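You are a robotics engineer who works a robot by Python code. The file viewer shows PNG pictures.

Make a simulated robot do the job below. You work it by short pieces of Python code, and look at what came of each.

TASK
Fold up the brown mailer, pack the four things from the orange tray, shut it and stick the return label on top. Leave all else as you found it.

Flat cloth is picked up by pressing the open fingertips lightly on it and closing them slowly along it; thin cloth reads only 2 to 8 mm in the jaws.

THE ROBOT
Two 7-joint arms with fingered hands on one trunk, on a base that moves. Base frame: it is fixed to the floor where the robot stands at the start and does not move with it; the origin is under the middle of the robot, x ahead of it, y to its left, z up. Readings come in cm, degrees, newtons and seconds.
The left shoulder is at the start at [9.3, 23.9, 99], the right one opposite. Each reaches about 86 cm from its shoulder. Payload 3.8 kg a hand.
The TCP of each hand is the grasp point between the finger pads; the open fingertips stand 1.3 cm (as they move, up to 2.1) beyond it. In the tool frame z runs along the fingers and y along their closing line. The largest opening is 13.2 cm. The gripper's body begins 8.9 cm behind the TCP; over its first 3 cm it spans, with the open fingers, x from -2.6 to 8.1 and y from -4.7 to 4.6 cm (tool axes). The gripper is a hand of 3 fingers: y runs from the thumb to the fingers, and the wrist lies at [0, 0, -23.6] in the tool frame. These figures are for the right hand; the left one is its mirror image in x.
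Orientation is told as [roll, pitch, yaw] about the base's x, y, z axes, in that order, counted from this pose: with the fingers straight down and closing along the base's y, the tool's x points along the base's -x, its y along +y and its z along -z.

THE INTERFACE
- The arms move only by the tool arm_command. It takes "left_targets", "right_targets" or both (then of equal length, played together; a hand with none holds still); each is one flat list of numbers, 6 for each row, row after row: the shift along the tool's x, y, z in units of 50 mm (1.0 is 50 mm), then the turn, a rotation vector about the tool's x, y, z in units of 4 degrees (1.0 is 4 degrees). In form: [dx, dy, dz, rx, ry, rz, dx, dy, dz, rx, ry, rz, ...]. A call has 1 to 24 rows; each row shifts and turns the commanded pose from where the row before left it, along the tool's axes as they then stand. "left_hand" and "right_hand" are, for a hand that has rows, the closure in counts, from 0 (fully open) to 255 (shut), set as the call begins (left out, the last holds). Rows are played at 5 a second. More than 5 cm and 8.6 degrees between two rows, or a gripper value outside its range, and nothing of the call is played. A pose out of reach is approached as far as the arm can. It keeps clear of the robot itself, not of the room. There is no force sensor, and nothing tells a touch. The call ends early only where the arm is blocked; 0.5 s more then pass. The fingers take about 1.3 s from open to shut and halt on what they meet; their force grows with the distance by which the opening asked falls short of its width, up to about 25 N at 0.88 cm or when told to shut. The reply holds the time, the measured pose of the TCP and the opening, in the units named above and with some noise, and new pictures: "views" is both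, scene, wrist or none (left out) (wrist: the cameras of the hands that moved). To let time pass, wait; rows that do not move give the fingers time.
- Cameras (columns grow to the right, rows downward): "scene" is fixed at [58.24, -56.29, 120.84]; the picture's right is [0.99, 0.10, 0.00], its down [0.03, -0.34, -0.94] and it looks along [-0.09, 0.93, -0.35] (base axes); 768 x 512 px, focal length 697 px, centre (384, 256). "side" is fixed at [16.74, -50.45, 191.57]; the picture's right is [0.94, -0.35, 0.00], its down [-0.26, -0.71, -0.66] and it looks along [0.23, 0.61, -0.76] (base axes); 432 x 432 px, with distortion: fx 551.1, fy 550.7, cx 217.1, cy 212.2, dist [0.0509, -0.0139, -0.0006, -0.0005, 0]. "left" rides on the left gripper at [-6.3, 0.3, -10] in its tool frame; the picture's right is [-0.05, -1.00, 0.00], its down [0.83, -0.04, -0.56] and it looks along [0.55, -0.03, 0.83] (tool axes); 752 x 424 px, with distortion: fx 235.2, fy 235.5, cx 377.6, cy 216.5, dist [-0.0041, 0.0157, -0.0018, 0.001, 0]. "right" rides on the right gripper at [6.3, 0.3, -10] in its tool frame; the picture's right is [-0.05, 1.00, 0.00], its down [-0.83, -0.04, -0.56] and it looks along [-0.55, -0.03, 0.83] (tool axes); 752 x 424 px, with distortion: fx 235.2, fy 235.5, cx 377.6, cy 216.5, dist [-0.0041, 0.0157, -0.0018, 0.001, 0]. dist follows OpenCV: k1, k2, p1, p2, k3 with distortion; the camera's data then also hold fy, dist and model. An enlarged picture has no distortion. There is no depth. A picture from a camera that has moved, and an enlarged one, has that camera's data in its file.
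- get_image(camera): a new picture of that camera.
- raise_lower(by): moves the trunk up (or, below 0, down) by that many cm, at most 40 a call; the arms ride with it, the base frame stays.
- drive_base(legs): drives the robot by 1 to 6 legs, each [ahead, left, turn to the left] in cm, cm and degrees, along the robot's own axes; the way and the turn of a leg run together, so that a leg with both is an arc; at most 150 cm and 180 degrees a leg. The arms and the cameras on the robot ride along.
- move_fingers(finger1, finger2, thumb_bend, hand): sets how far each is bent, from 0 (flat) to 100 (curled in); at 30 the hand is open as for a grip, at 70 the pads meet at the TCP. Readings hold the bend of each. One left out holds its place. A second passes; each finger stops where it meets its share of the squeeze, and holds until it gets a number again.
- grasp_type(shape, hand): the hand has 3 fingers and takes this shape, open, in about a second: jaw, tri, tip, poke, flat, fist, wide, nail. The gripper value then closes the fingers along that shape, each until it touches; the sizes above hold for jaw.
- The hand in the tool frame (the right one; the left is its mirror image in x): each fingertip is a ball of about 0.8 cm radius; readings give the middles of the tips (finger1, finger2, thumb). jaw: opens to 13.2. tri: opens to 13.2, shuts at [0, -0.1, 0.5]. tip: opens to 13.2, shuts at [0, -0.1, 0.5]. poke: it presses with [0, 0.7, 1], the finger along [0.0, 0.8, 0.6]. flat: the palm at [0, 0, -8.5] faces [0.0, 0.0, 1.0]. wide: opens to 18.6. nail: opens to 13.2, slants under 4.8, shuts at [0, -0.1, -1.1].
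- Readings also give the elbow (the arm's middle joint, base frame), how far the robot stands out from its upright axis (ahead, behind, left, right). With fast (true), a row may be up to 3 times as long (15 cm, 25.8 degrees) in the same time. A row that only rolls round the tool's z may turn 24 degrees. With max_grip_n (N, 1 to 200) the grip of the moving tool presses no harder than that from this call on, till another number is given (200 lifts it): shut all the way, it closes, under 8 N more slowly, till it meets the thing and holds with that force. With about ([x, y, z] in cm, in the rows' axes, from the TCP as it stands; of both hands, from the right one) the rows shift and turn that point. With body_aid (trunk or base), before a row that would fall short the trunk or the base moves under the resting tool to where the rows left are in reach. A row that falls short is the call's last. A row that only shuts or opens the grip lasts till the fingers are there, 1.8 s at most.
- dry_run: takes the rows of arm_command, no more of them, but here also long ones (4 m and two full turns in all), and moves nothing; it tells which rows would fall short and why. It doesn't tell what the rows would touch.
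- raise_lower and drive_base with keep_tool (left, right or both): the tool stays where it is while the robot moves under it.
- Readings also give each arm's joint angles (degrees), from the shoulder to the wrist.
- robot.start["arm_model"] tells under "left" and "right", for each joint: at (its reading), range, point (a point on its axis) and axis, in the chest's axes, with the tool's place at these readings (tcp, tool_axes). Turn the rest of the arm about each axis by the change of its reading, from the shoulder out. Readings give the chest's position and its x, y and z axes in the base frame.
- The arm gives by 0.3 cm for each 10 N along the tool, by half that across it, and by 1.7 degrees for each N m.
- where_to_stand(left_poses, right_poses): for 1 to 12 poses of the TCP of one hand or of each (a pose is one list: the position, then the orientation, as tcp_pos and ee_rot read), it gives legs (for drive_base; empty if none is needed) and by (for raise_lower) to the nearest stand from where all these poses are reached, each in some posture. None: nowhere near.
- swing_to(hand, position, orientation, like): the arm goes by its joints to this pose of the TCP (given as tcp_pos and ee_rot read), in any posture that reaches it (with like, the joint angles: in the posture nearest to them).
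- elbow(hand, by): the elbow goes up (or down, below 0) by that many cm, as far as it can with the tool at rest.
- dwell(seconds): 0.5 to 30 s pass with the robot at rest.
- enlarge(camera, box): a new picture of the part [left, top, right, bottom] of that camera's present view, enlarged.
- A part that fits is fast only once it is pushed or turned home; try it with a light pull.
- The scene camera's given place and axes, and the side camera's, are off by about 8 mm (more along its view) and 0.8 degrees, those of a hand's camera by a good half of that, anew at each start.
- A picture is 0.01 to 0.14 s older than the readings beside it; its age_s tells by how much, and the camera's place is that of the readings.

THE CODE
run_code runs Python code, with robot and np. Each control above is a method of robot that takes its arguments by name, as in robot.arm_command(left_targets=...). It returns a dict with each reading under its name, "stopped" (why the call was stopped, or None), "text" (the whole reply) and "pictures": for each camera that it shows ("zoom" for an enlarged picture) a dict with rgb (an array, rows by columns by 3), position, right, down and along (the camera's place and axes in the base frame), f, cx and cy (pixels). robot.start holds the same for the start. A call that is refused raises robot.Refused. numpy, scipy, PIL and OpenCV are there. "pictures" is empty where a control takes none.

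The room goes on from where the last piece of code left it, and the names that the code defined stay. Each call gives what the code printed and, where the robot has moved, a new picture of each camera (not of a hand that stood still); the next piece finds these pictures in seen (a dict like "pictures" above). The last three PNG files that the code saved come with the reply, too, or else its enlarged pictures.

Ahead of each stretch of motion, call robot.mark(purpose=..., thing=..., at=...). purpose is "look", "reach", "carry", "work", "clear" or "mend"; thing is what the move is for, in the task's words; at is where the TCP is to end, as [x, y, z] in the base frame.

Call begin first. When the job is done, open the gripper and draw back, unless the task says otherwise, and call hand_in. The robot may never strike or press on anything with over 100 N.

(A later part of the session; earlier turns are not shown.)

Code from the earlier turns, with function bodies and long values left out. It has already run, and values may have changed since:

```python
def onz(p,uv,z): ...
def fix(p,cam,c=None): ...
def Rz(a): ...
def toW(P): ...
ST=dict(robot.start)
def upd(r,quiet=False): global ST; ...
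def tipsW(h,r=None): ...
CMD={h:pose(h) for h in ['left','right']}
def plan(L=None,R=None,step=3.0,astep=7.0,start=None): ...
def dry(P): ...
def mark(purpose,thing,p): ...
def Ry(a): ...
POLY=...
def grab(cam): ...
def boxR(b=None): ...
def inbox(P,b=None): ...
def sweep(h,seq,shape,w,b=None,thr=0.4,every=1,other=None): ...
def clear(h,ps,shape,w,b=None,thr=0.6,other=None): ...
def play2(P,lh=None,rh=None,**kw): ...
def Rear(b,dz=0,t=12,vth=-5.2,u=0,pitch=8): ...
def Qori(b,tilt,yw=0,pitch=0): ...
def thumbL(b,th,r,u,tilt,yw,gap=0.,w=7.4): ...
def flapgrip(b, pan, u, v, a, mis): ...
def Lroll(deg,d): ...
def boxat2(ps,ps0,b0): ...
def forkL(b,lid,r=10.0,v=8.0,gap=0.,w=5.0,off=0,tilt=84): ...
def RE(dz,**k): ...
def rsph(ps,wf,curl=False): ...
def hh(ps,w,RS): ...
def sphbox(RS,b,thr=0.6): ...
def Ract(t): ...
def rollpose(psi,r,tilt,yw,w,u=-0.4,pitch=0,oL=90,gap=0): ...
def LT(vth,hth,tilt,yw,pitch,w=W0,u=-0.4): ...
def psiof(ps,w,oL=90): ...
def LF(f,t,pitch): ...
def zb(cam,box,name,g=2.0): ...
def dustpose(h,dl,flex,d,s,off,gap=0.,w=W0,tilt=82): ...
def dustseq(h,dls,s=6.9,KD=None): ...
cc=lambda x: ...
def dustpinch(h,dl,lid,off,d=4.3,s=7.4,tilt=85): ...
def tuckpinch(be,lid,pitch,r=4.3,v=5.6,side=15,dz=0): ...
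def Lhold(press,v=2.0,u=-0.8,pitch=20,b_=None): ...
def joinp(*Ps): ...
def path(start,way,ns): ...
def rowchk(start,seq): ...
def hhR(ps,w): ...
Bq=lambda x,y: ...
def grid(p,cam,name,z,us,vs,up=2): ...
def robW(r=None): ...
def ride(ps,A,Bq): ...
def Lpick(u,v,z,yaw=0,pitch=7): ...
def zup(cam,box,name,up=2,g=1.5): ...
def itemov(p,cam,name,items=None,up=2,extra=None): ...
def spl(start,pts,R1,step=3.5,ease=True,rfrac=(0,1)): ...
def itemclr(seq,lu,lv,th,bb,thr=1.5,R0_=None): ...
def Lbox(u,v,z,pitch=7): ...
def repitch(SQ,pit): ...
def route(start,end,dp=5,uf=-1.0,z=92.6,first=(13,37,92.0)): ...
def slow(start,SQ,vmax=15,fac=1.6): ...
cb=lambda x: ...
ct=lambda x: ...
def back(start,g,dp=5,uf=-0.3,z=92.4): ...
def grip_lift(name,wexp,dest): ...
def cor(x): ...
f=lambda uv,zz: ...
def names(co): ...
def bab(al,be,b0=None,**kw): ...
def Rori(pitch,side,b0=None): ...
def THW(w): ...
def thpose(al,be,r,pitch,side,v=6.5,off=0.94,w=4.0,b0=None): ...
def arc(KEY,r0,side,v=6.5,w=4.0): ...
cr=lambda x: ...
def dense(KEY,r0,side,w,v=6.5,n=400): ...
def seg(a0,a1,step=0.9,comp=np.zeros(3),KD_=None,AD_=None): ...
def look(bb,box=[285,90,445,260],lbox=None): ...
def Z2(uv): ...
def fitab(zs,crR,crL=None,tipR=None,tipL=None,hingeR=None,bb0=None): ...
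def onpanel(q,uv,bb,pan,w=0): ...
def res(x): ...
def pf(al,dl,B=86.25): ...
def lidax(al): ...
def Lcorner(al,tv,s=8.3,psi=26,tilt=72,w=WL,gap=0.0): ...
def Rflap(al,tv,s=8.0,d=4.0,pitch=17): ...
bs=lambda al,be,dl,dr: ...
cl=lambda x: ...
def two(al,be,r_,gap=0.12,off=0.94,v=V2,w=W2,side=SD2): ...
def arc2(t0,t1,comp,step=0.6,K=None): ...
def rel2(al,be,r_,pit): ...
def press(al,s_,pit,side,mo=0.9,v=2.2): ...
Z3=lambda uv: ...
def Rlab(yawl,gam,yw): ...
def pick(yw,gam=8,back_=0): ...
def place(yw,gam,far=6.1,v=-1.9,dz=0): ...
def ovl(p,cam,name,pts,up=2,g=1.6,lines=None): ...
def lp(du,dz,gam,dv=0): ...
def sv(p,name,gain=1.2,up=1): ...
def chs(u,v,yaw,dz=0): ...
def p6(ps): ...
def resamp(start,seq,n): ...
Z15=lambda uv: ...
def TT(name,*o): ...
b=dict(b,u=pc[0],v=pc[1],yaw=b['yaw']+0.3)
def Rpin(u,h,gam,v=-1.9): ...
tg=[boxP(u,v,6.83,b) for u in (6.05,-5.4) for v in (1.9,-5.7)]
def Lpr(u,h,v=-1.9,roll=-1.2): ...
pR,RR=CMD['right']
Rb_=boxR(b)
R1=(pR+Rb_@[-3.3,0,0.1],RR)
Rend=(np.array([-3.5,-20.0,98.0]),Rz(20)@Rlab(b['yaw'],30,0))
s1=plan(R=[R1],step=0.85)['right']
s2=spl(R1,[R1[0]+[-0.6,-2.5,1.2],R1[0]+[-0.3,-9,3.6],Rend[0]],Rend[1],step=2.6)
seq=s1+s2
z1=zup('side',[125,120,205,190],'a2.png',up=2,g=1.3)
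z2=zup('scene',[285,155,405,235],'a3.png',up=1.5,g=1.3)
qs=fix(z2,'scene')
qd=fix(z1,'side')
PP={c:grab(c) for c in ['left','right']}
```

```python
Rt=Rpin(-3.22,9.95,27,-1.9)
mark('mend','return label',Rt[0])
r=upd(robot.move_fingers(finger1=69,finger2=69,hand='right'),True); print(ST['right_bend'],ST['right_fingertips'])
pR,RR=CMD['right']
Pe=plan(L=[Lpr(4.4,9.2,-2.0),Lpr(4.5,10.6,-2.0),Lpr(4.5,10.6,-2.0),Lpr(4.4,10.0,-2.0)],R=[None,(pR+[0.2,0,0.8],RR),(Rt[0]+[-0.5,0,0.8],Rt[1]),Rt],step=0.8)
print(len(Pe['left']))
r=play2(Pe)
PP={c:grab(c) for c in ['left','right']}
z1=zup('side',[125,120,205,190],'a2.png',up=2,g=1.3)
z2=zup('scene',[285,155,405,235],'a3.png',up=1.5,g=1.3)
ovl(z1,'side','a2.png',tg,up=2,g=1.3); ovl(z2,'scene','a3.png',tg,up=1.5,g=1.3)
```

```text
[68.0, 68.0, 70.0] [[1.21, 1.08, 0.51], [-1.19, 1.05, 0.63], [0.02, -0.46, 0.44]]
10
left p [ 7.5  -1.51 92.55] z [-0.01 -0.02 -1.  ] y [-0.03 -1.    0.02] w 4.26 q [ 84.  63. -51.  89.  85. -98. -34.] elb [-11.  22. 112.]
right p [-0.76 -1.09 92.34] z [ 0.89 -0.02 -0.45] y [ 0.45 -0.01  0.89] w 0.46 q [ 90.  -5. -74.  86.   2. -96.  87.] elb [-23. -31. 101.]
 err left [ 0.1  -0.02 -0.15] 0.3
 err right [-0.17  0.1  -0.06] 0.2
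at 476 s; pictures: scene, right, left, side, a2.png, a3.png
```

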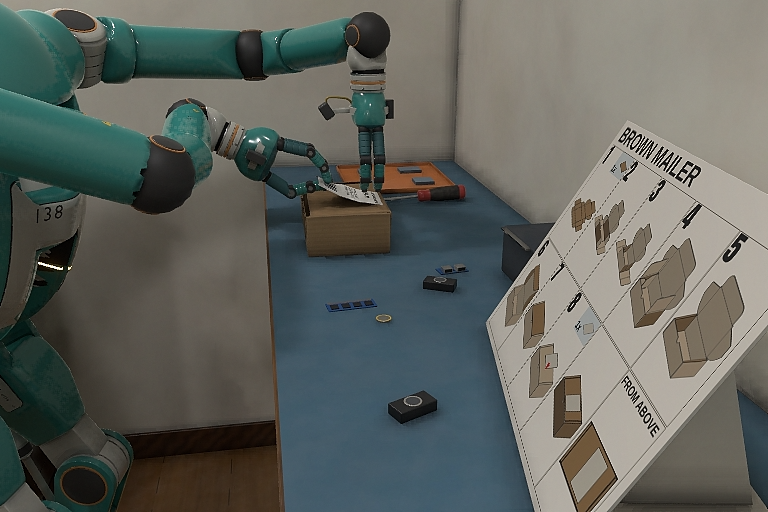

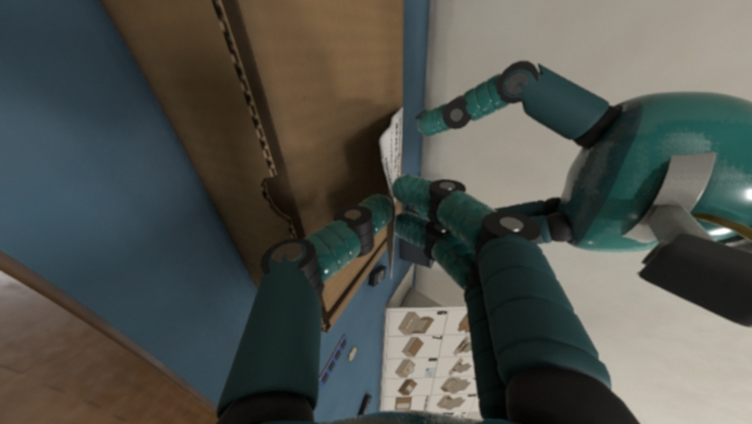

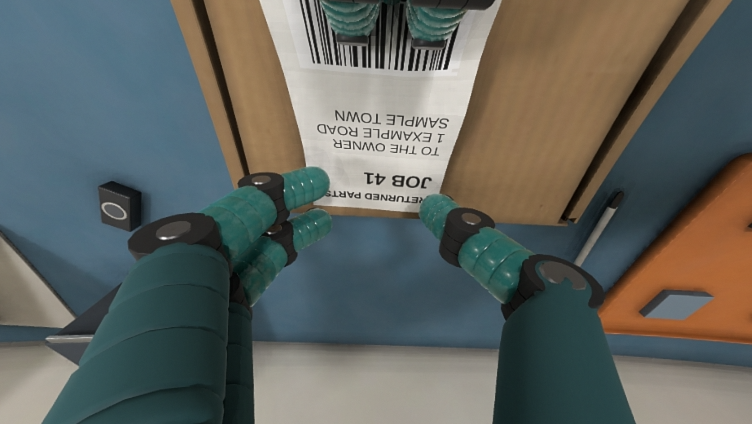

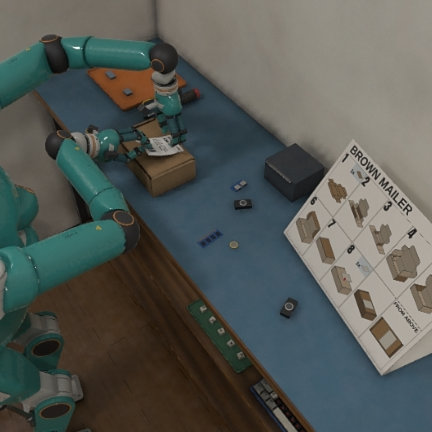

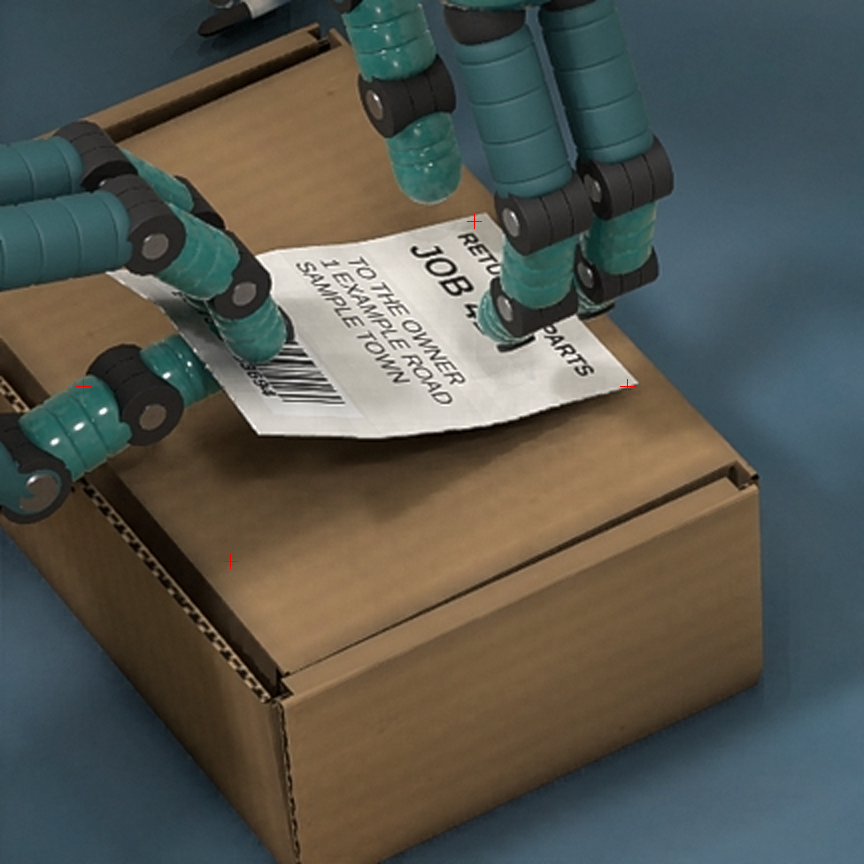

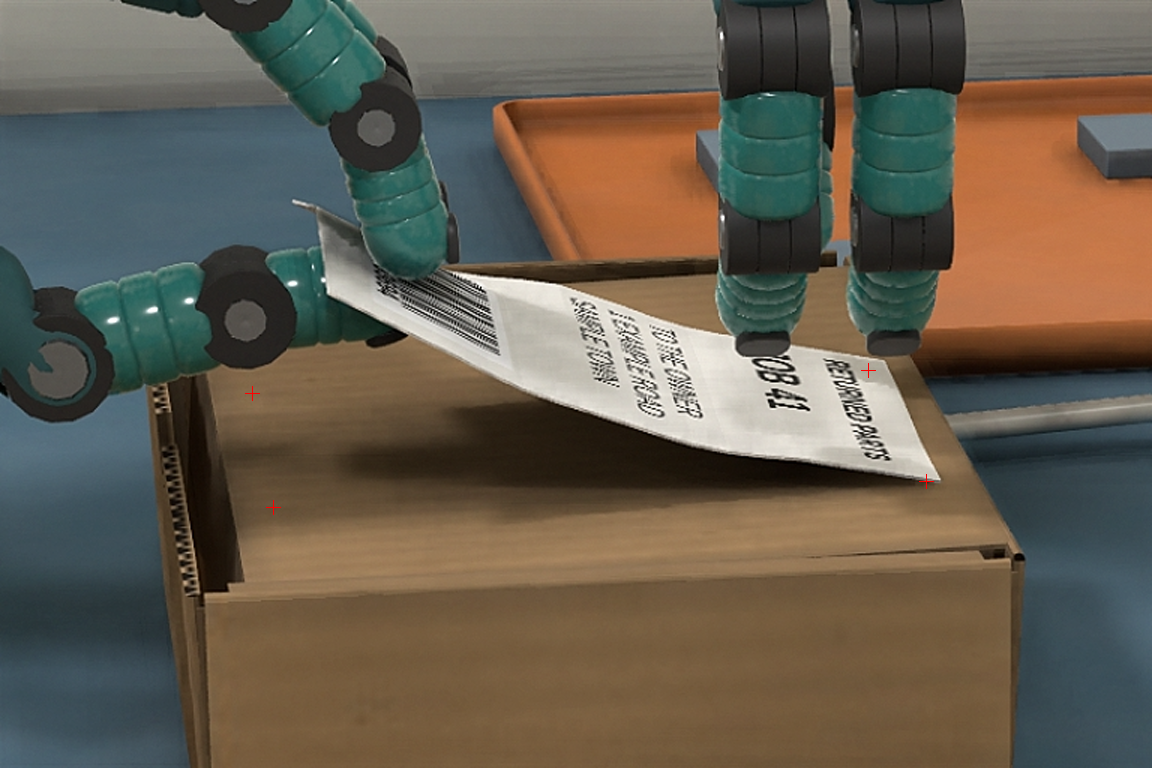

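```python
t_=Lpr(4.15,7.3,-2.0)
mark('work','return label',t_[0])
r=play2(plan(L=[Lpr(4.15,8.3,-2.0),t_],step=[0.9,0.3]))
def meanpose(h,n=8):
    P_=[];T_=[]
    for i in range(n):
        rr=robot.get_image(camera='left'); P_.append(toW(rr[h+'_tcp_pos']) if h+'_tcp_pos' in rr else np.full(3,np.nan))
    return np.mean(P_,0),np.std(P_,0)
print(meanpose('left'),CMD['left'][0])
print(inbox(tipsW('left'),b),ST['left_bend'],ST['left_fingertips'])
z1=zup('side',[125,120,205,190],'a2.png',up=2,g=1.3)
z2=zup('scene',[285,155,405,235],'a3.png',up=1.5,g=1.3)
ovl(z1,'side','a2.png',tg,up=2,g=1.3); ovl(z2,'scene','a3.png',tg,up=1.5,g=1.3)
```

```text
left p [ 7.2  -1.52 90.39] z [ 0.   -0.02 -1.  ] y [-0.03 -1.    0.02] w 4.38 q [ 81.  63. -51.  90.  84. -96. -34.] elb [-11.  22. 111.]
right p [-0.75 -1.1  92.31] z [ 0.89 -0.02 -0.45] y [ 0.45 -0.01  0.89] w 0.51 q [ 90.  -5. -74.  86.   2. -96.  87.] elb [-23. -31. 101.]
 err left [ 0.05 -0.04  0.39] 0.3
(array([nan, nan, nan]), array([nan, nan, nan])) [ 7.15 -1.48 90.  ]
[[ 2.99 -5.01  7.74]
 [ 5.37 -4.81  7.82]
 [ 4.11  1.05  7.76]] [57.0, 57.0, 56.0] [[-1.2, 2.97, 0.5], [1.18, 2.77, 0.42], [-0.09, -3.09, 0.38]]
at 477 s; pictures: scene, left, side, a2.png, a3.png
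```

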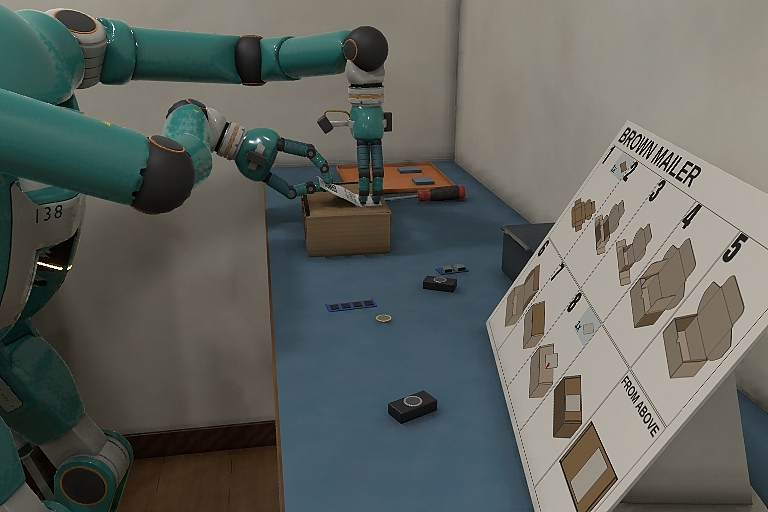

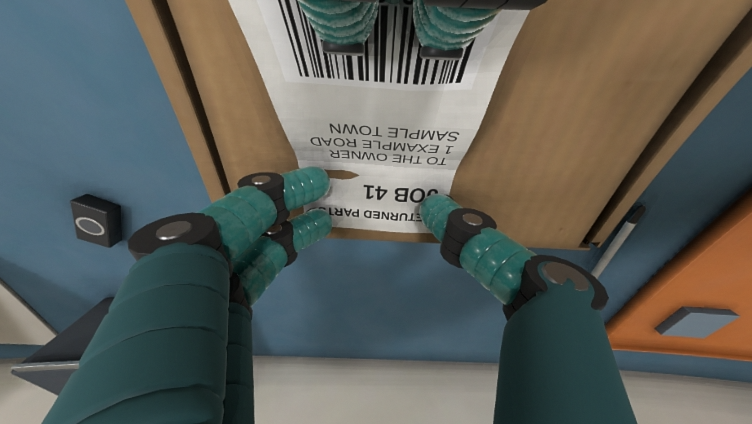

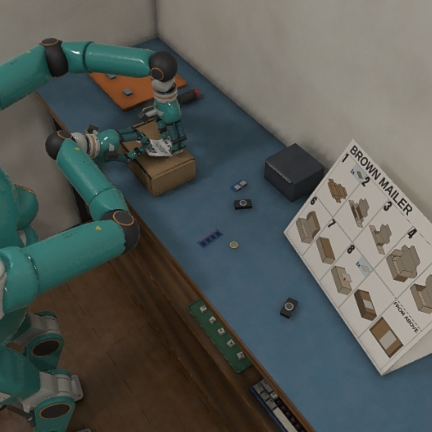

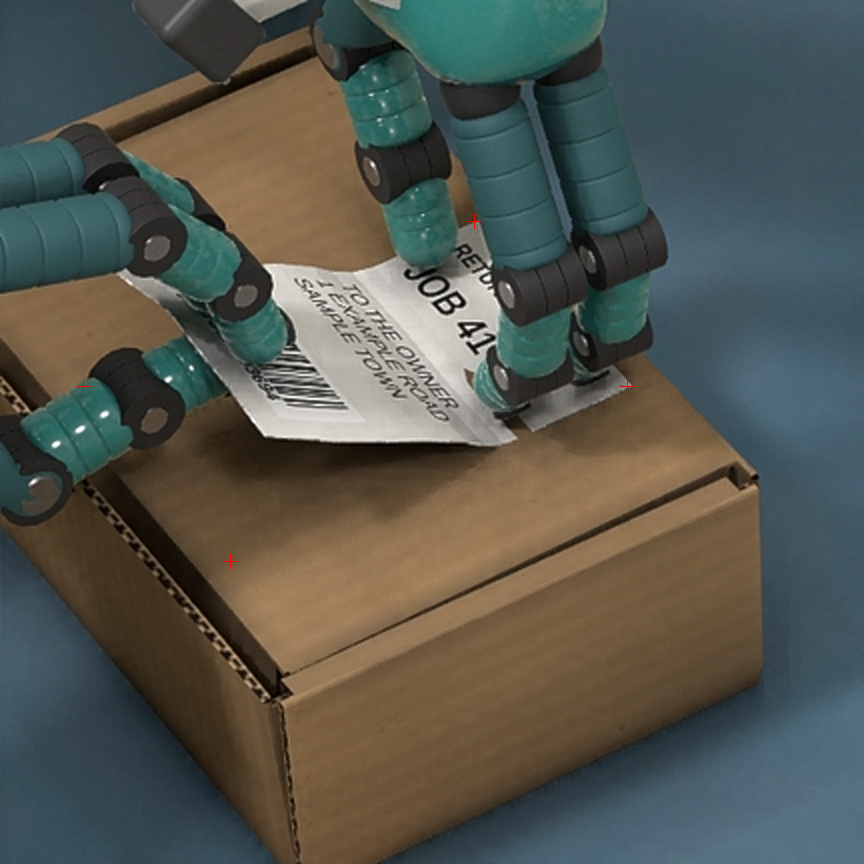

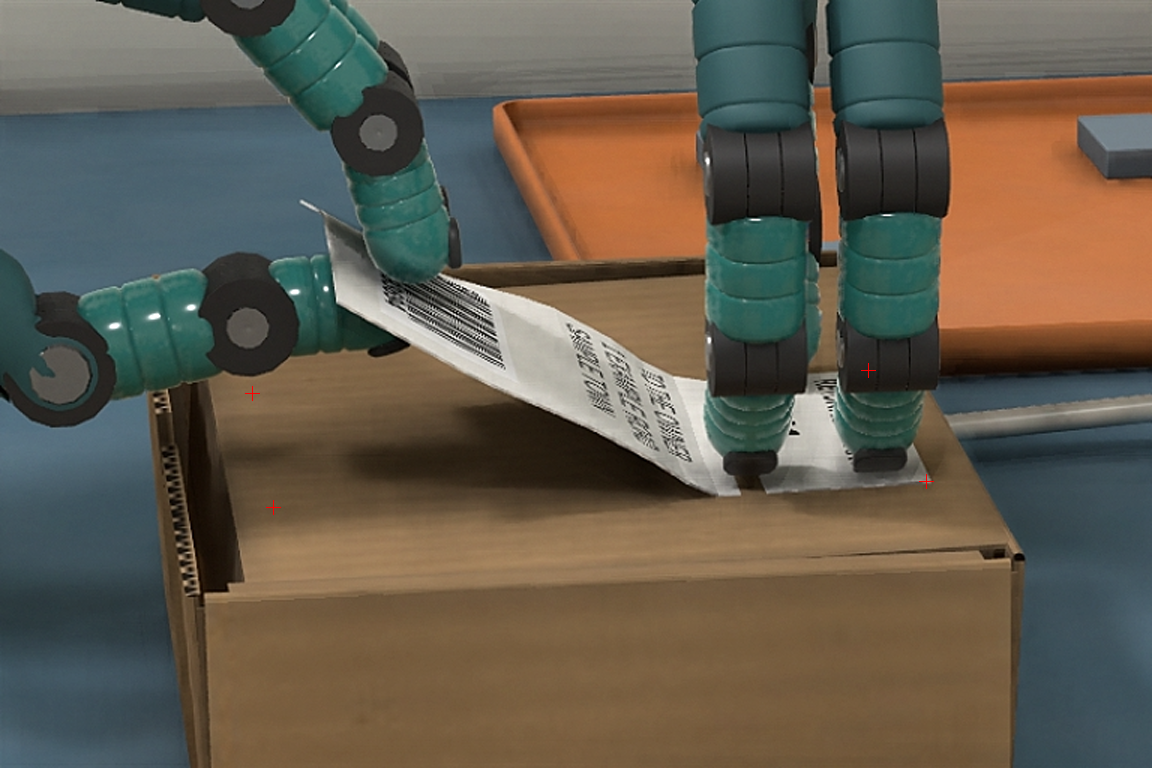

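```python
pR,RR=CMD['right']
mark('clear','return label',pR+Rb_@[-3.3,0,0.1])
r=upd(robot.move_fingers(finger1=58,finger2=58,hand='right'),True)
r=play2(plan(R=[(pR+Rb_@[-0.9,0,0.0],RR)],step=0.3)); print(ST['right_bend'],ST['right_fingertips'])
z1=zup('side',[125,120,205,190],'a2.png',up=2,g=1.3)
z2=zup('scene',[285,155,405,235],'a3.png',up=1.5,g=1.3)
ovl(z1,'side','a2.png',tg,up=2,g=1.3); ovl(z2,'scene','a3.png',tg,up=1.5,g=1.3)
```

```text
left p [ 7.13 -1.5  90.52] z [ 0.01 -0.01 -1.  ] y [-0.03 -1.    0.01] w 4.32 q [ 81.  63. -51.  90.  84. -96. -34.] elb [-11.  22. 111.]
right p [-1.46 -1.04 92.29] z [ 0.89 -0.02 -0.45] y [ 0.45 -0.01  0.89] w 2.33 q [ 89.  -5. -74.  88.   2. -97.  87.] elb [-23. -30. 101.]
 err right [ 0.03  0.13 -0.11] 0.3
[57.0, 57.0, 70.0] [[1.19, 2.9, 0.49], [-1.23, 2.9, 0.48], [0.04, -0.73, 0.53]]
at 479 s; pictures: scene, right, side, a2.png, a3.png
```

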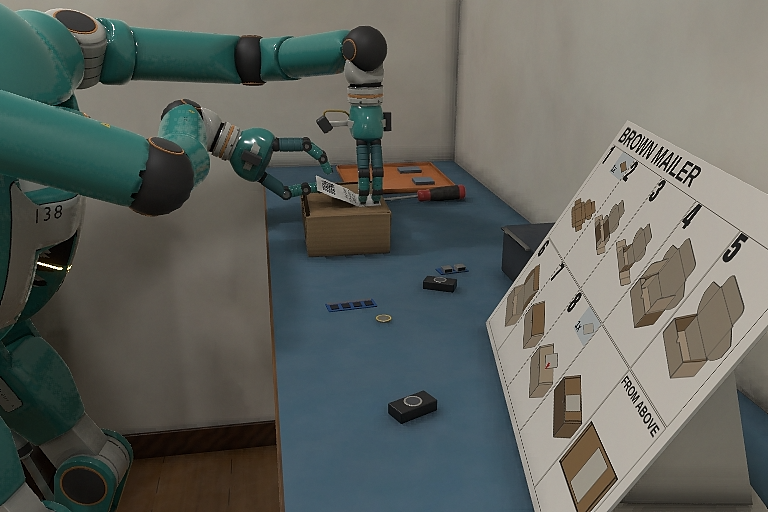

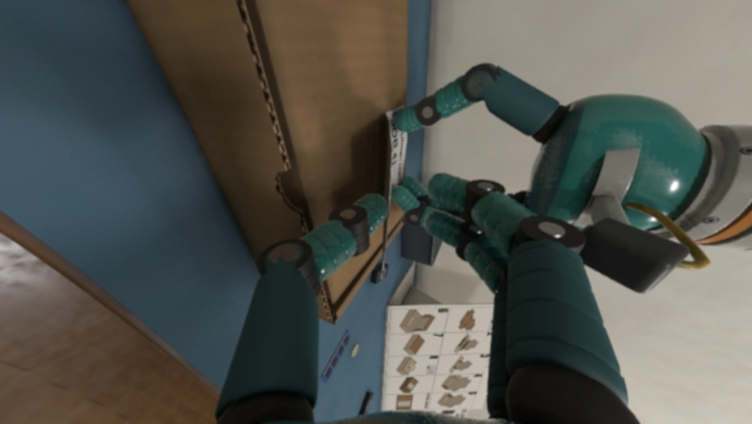

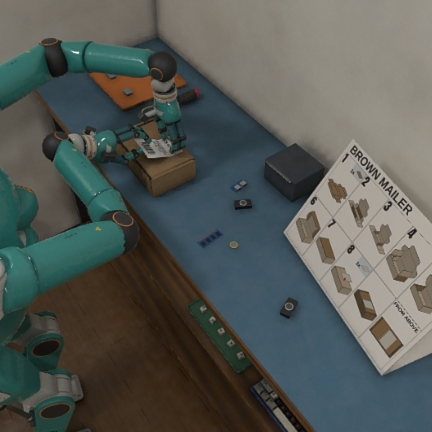

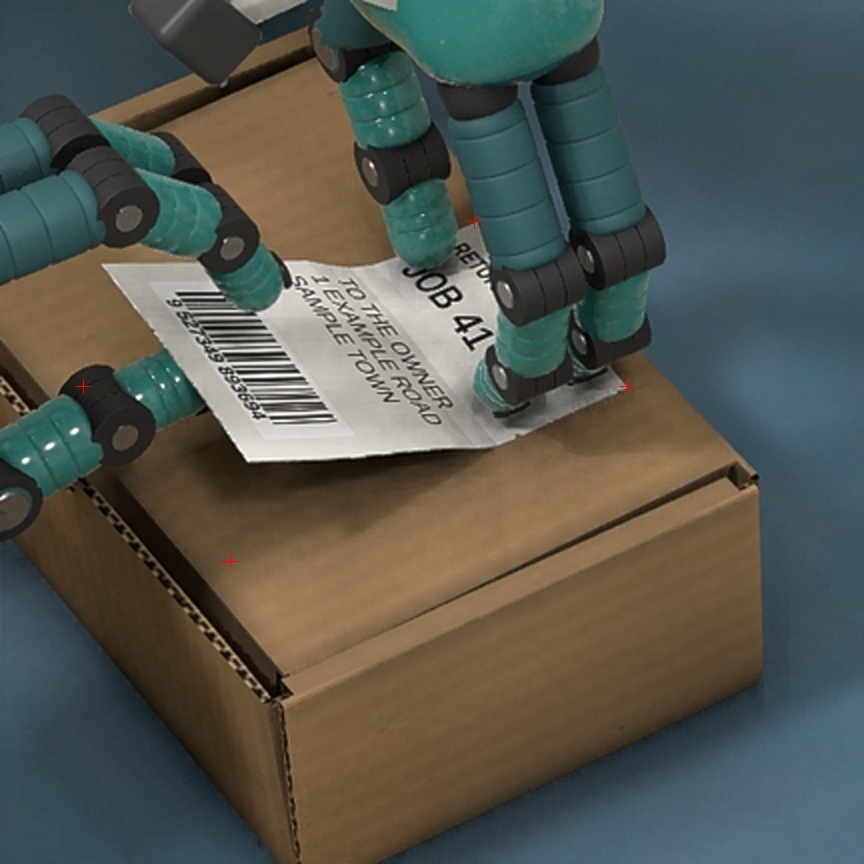

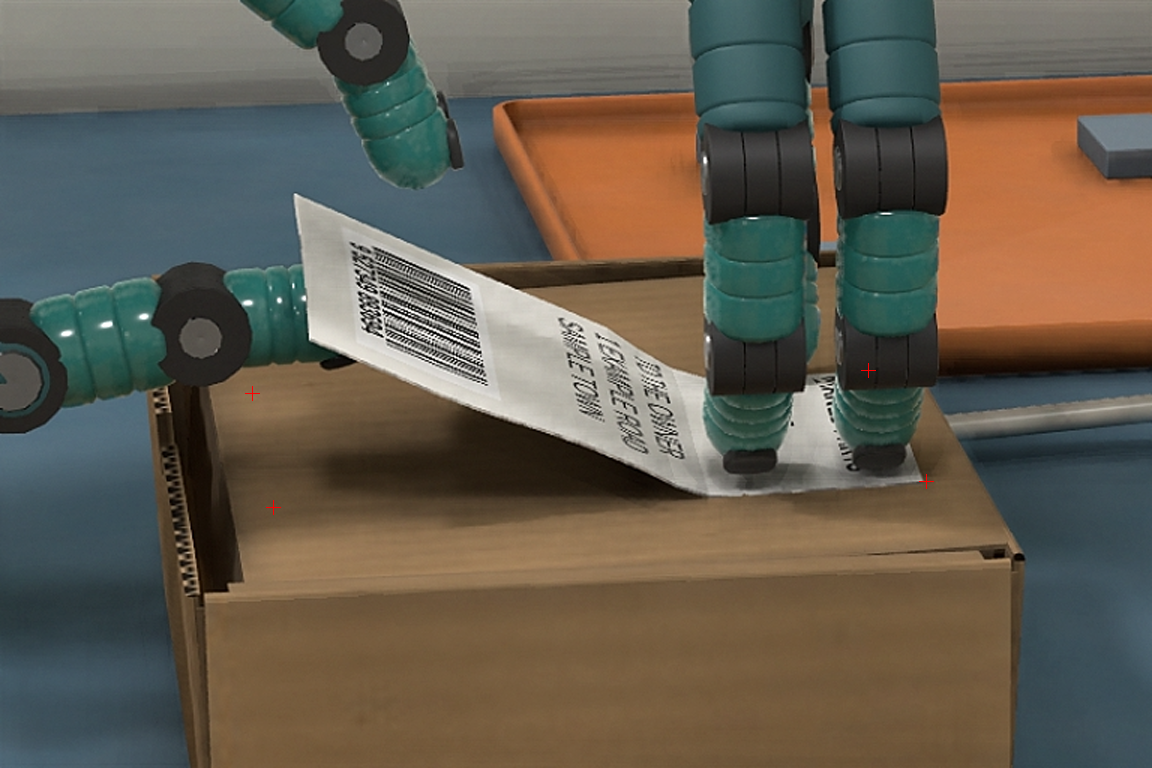

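```python
r=play2(plan(R=[(pR+Rb_@[-1.8,0,0.0],RR)],step=0.3)); print(ST['right_bend'],ST['right_fingertips'])
z1=zup('side',[125,120,205,190],'a2.png',up=2,g=1.3)
z2=zup('scene',[285,155,405,235],'a3.png',up=1.5,g=1.3)
ovl(z1,'side','a2.png',tg,up=2,g=1.3); ovl(z2,'scene','a3.png',tg,up=1.5,g=1.3)
z3=zup('right',[320,80,480,290],'a1.png',up=2,g=1.4)
```

```text
left p [ 7.18 -1.52 90.42] z [ 0.01 -0.01 -1.  ] y [-0.03 -1.    0.01] w 4.43 q [ 81.  63. -51.  90.  83. -96. -34.] elb [-11.  22. 111.]
right p [-2.56 -0.96 92.26] z [ 0.89 -0.02 -0.45] y [ 0.45 -0.01  0.89] w 2.11 q [ 89.  -6. -74.  89.   1. -99.  87.] elb [-23. -30. 101.]
 err right [-0.18  0.18 -0.14] 0.3
[57.0, 57.0, 70.0] [[1.19, 2.9, 0.49], [-1.23, 2.9, 0.48], [0.09, -0.42, 0.38]]
at 481 s; pictures: scene, right, side, a2.png, a3.png, a1.png
```

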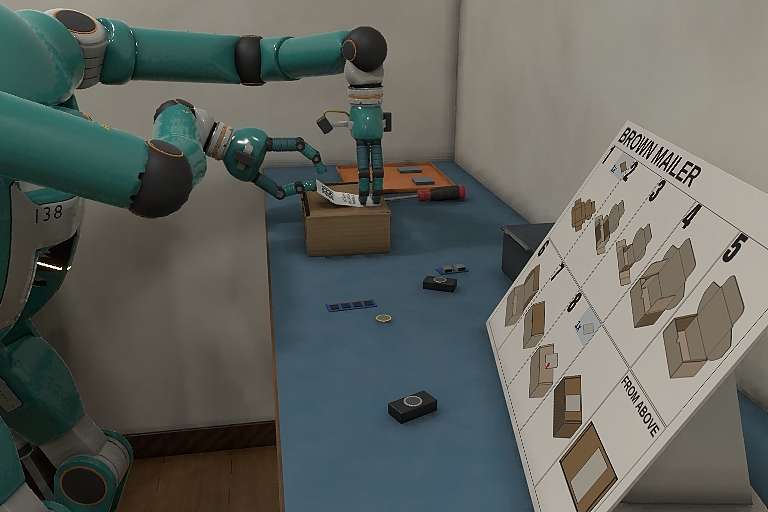

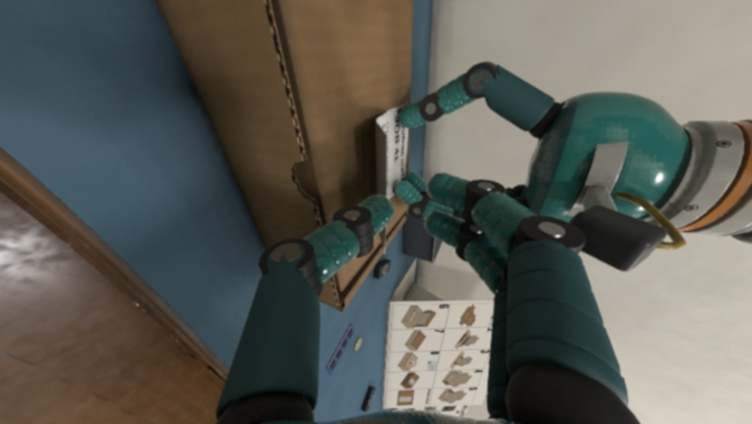

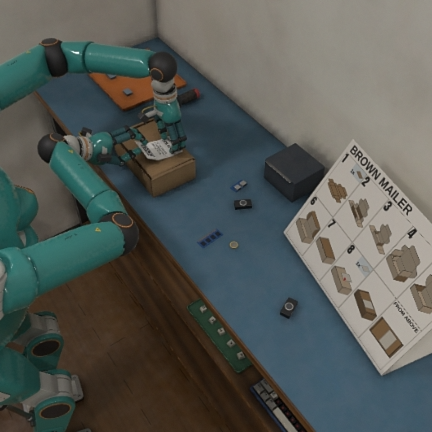

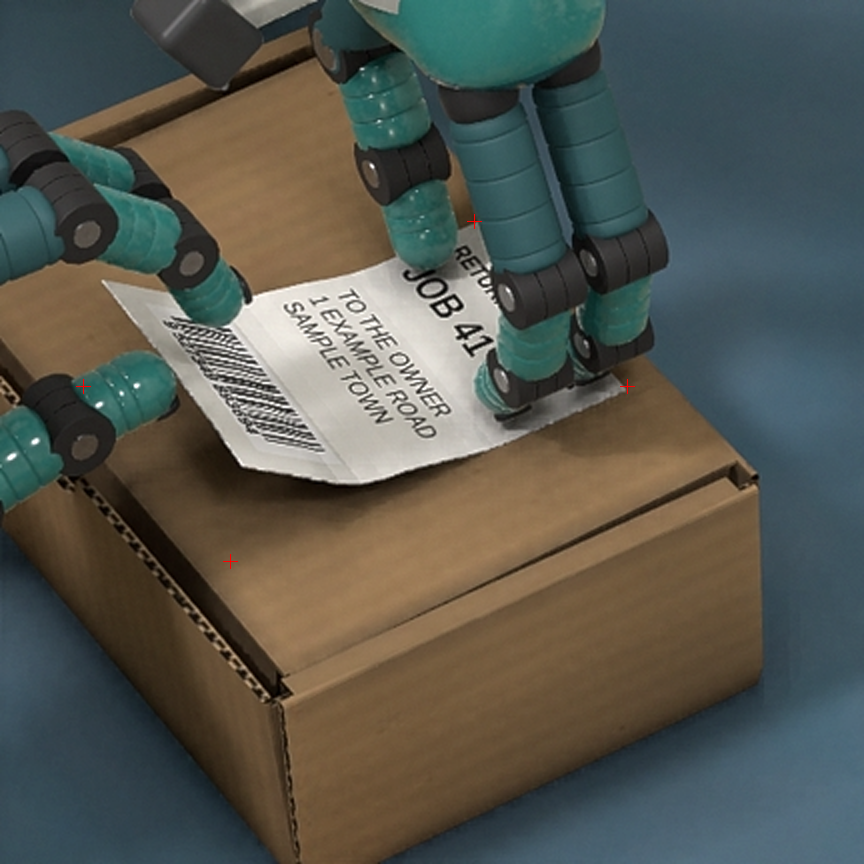

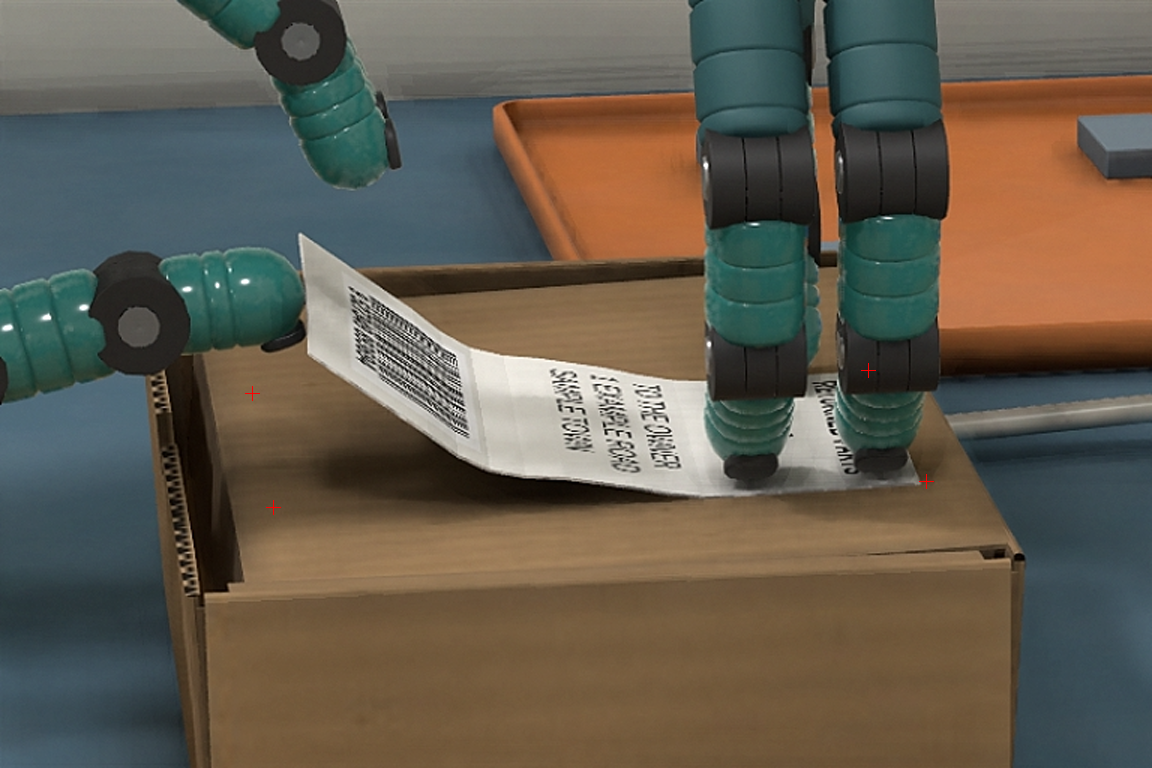

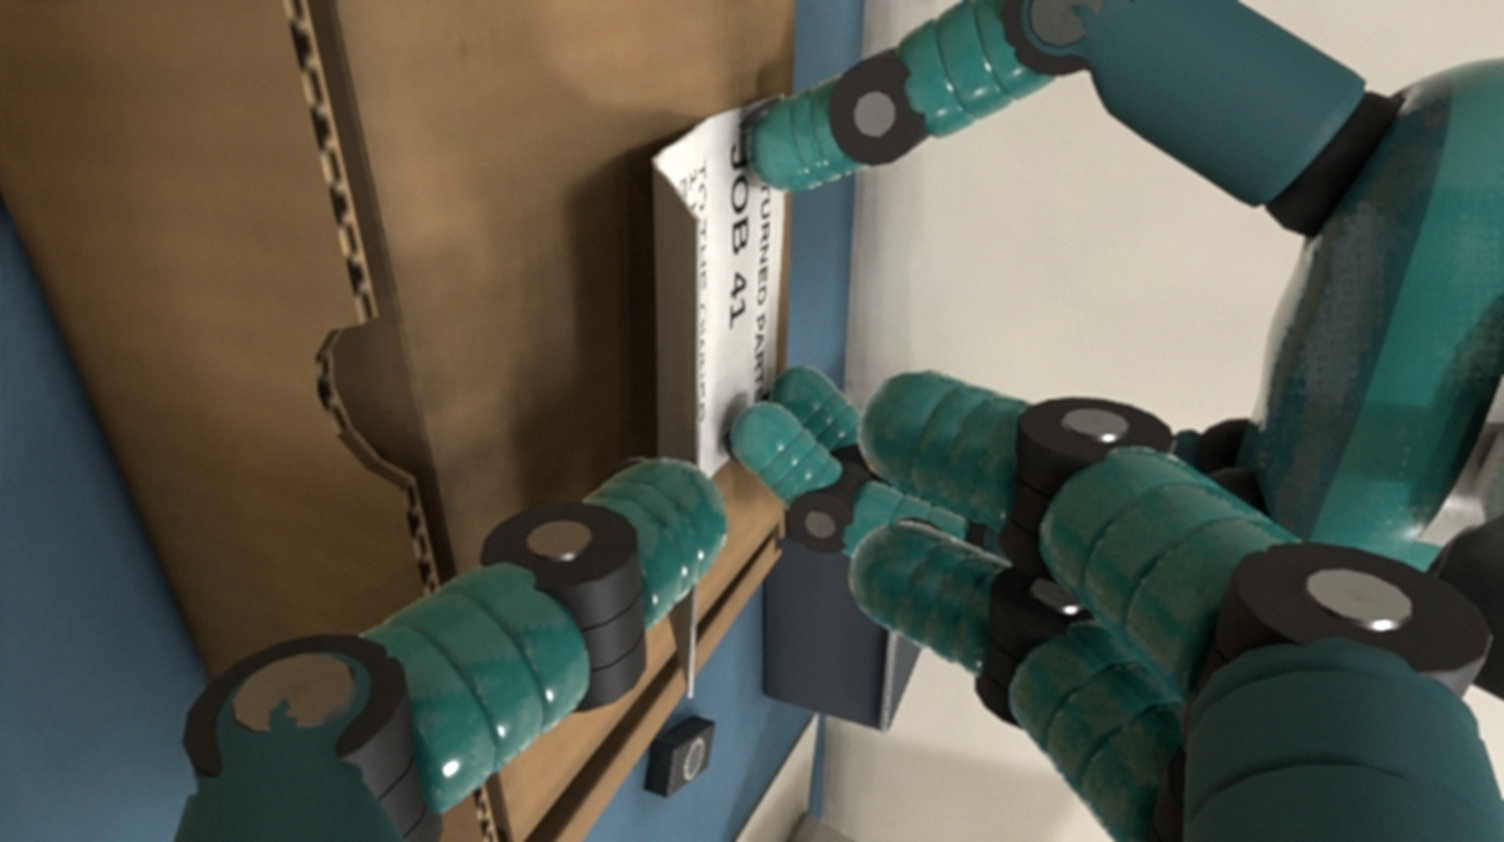

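```python
R1=(pR+Rb_@[-3.5,0,0.1],RR)
s1=plan(R=[R1],step=0.6)['right']
s2=spl(R1,[R1[0]+[-0.6,-2.5,1.2],R1[0]+[-0.3,-9,3.6],Rend[0]],Rend[1],step=2.6)
mark('clear','return label',Rend[0])
r=play2({'right':s1+s2})
z1=zup('side',[125,120,205,190],'a2.png',up=2,g=1.3)
z2=zup('scene',[285,155,405,235],'a3.png',up=1.5,g=1.3)
ovl(z1,'side','a2.png',tg,up=2,g=1.3); ovl(z2,'scene','a3.png',tg,up=1.5,g=1.3)
```

```text
left p [ 7.18 -1.49 90.41] z [ 0.01 -0.01 -1.  ] y [-0.03 -1.    0.01] w 4.43 q [ 81.  63. -51.  90.  83. -96. -34.] elb [-11.  22. 111.]
right p [ -3.59 -20.04  98.  ] z [ 0.82  0.28 -0.5 ] y [0.47 0.16 0.87] w 2.11 q [ 82.  41. -63. 130.  22. -78.  70.] elb [-27. -56. 105.]
 err right [-0.09 -0.04  0.  ] 0.3
at 484 s; pictures: scene, right, side, a2.png, a3.png
```

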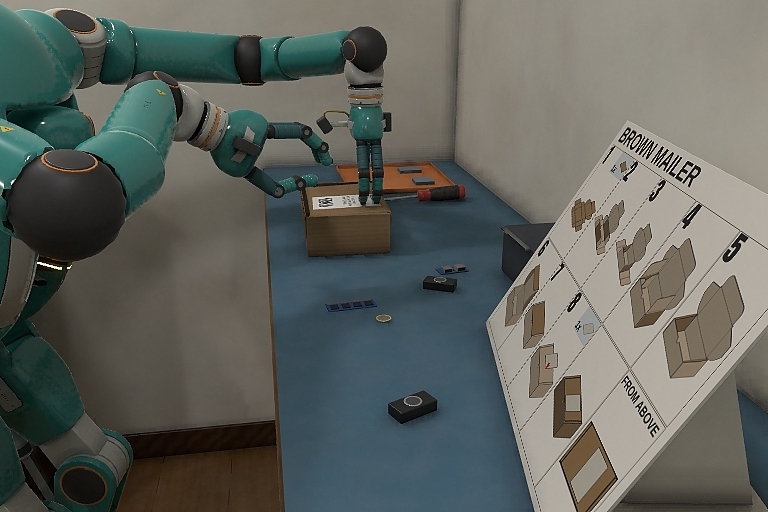

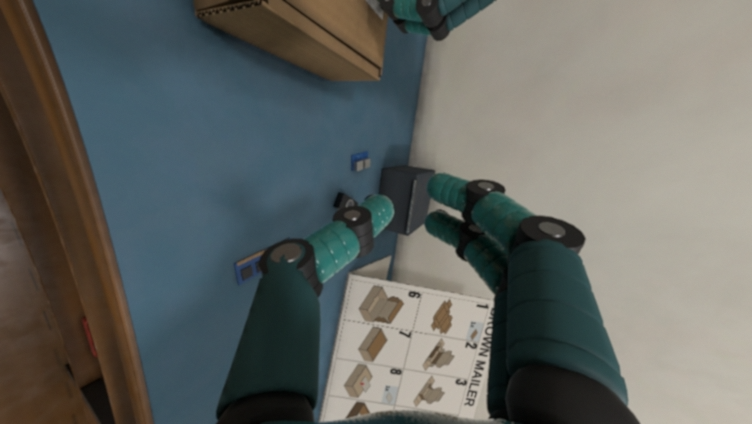

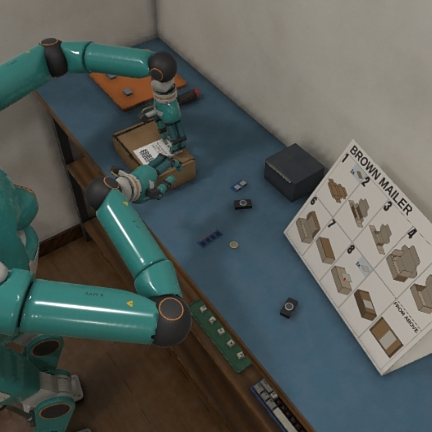

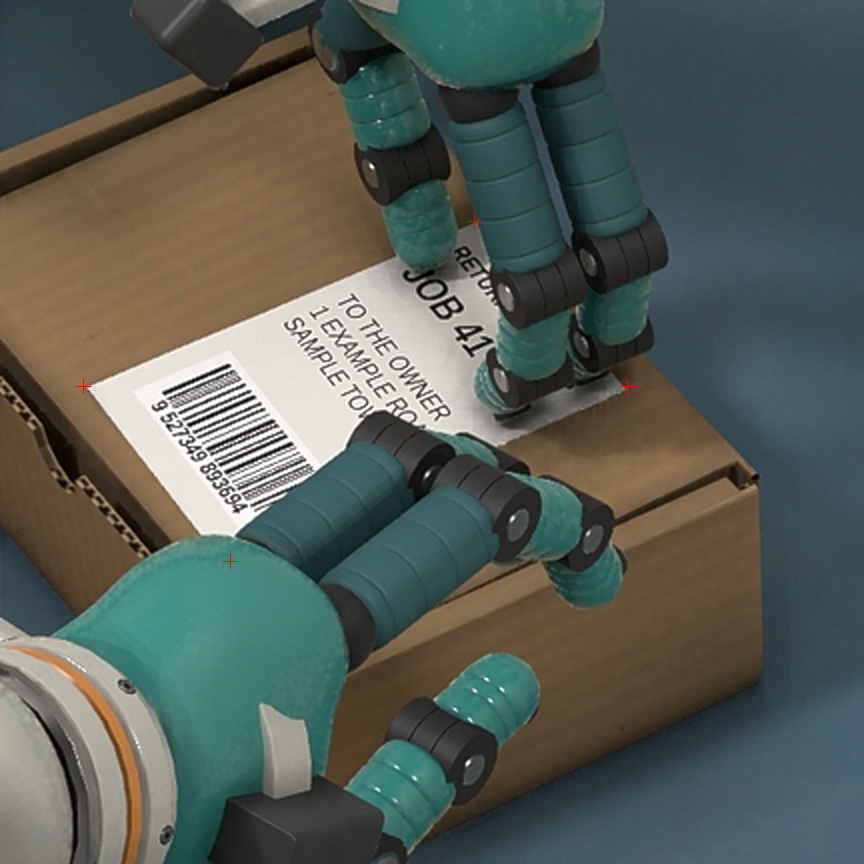

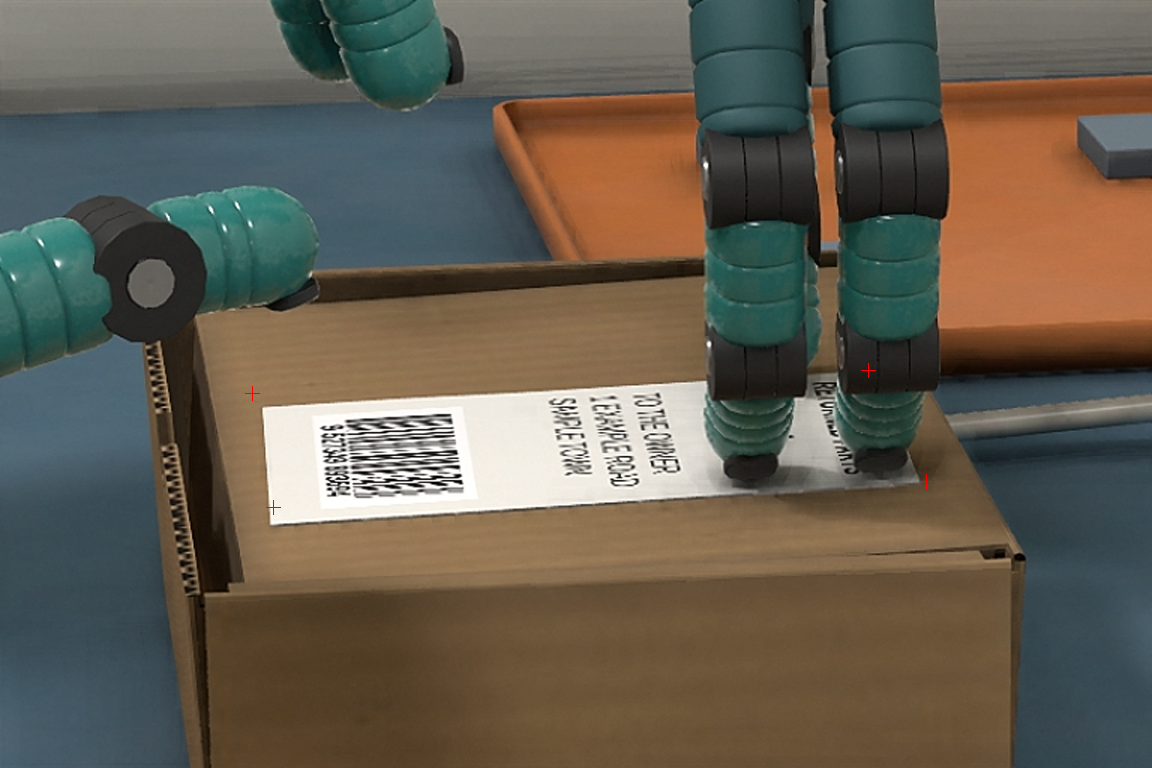

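```python
qs=fix(z2,'scene'); qd=fix(z1,'side')
TT('nearL',(qs,Z15((263,407))),(qd,Z2((90,386))))
TT('farR',(qs,Z15((918,482))),(qd,Z2((624,389))))
print('nearR',inbox(toW(onz(qs,Z15((270,524)),88.9)),b))
print({k:np.array(v).round(2).tolist() for k,v in POLY.items() if k in('tuck','lid')})
def hop(u1,h1,v=-2.05,lift=1.25):
    p,R=CMD['left']; t=Lpr(u1,h1,v); top=max(p[2],t[0][2])+lift+0.45
    a=(np.r_[p[:2],top-0.35],R); m=(np.r_[(p[:2]+t[0][:2])/2,top+0.15],t[1]); c=(np.r_[t[0][:2],top-0.5],t[1])
    return plan(L=[a,m,c,(t[0]+[0,0,0.6],t[1]),t],step=[0.8,2.2,2.2,0.8,0.3])
Pp=hop(0.25,7.38); print(len(Pp['left']))
mark('work','return label',Pp['left'][-1][0])
r=play2(Pp)
print(inbox(tipsW('left'),b))
z1=zup('side',[125,120,205,190],'a2.png',up=2,g=1.3)
z2=zup('scene',[285,155,405,235],'a3.png',up=1.5,g=1.3)
ovl(z1,'side','a2.png',tg,up=2,g=1.3); ovl(z2,'scene','a3.png',tg,up=1.5,g=1.3)
```

```text
nearL [-2.05  2.85 88.73] box [-5.17  2.1   6.53] res [0.04 0.04]
farR [ 8.82 -5.29 89.04] box [ 5.92 -5.75  6.84] res [0.01 0.01]
nearR [-5.49 -6.3   6.7 ]
{'lid': [[13.4, -9.65], [26.35, -9.65], [26.35, 9.65], [13.4, 9.65]], 'tuck': [[26.35, -9.25], [30.6, -9.25], [31.9, -8.7], [32.4, -7.4], [32.4, 7.4], [31.9, 8.7], [30.6, 9.25], [26.35, 9.25]]}
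7
left p [ 3.36 -1.33 90.23] z [ 0.   -0.02 -1.  ] y [-0.03 -1.    0.02] w 4.39 q [ 79.  67. -51. 100.  86. -95. -27.] elb [-12.  24. 111.]
right p [ -3.59 -20.09  97.96] z [ 0.82  0.28 -0.5 ] y [0.48 0.16 0.87] w 2.11 q [ 82.  41. -63. 130.  22. -78.  70.] elb [-27. -56. 105.]
 err left [0.1  0.09 0.15] 0.4
[[-0.85 -4.92  7.58]
 [ 1.53 -4.95  7.53]
 [ 0.3   1.11  7.62]]
at 486 s; pictures: scene, left, side, a2.png, a3.png
```

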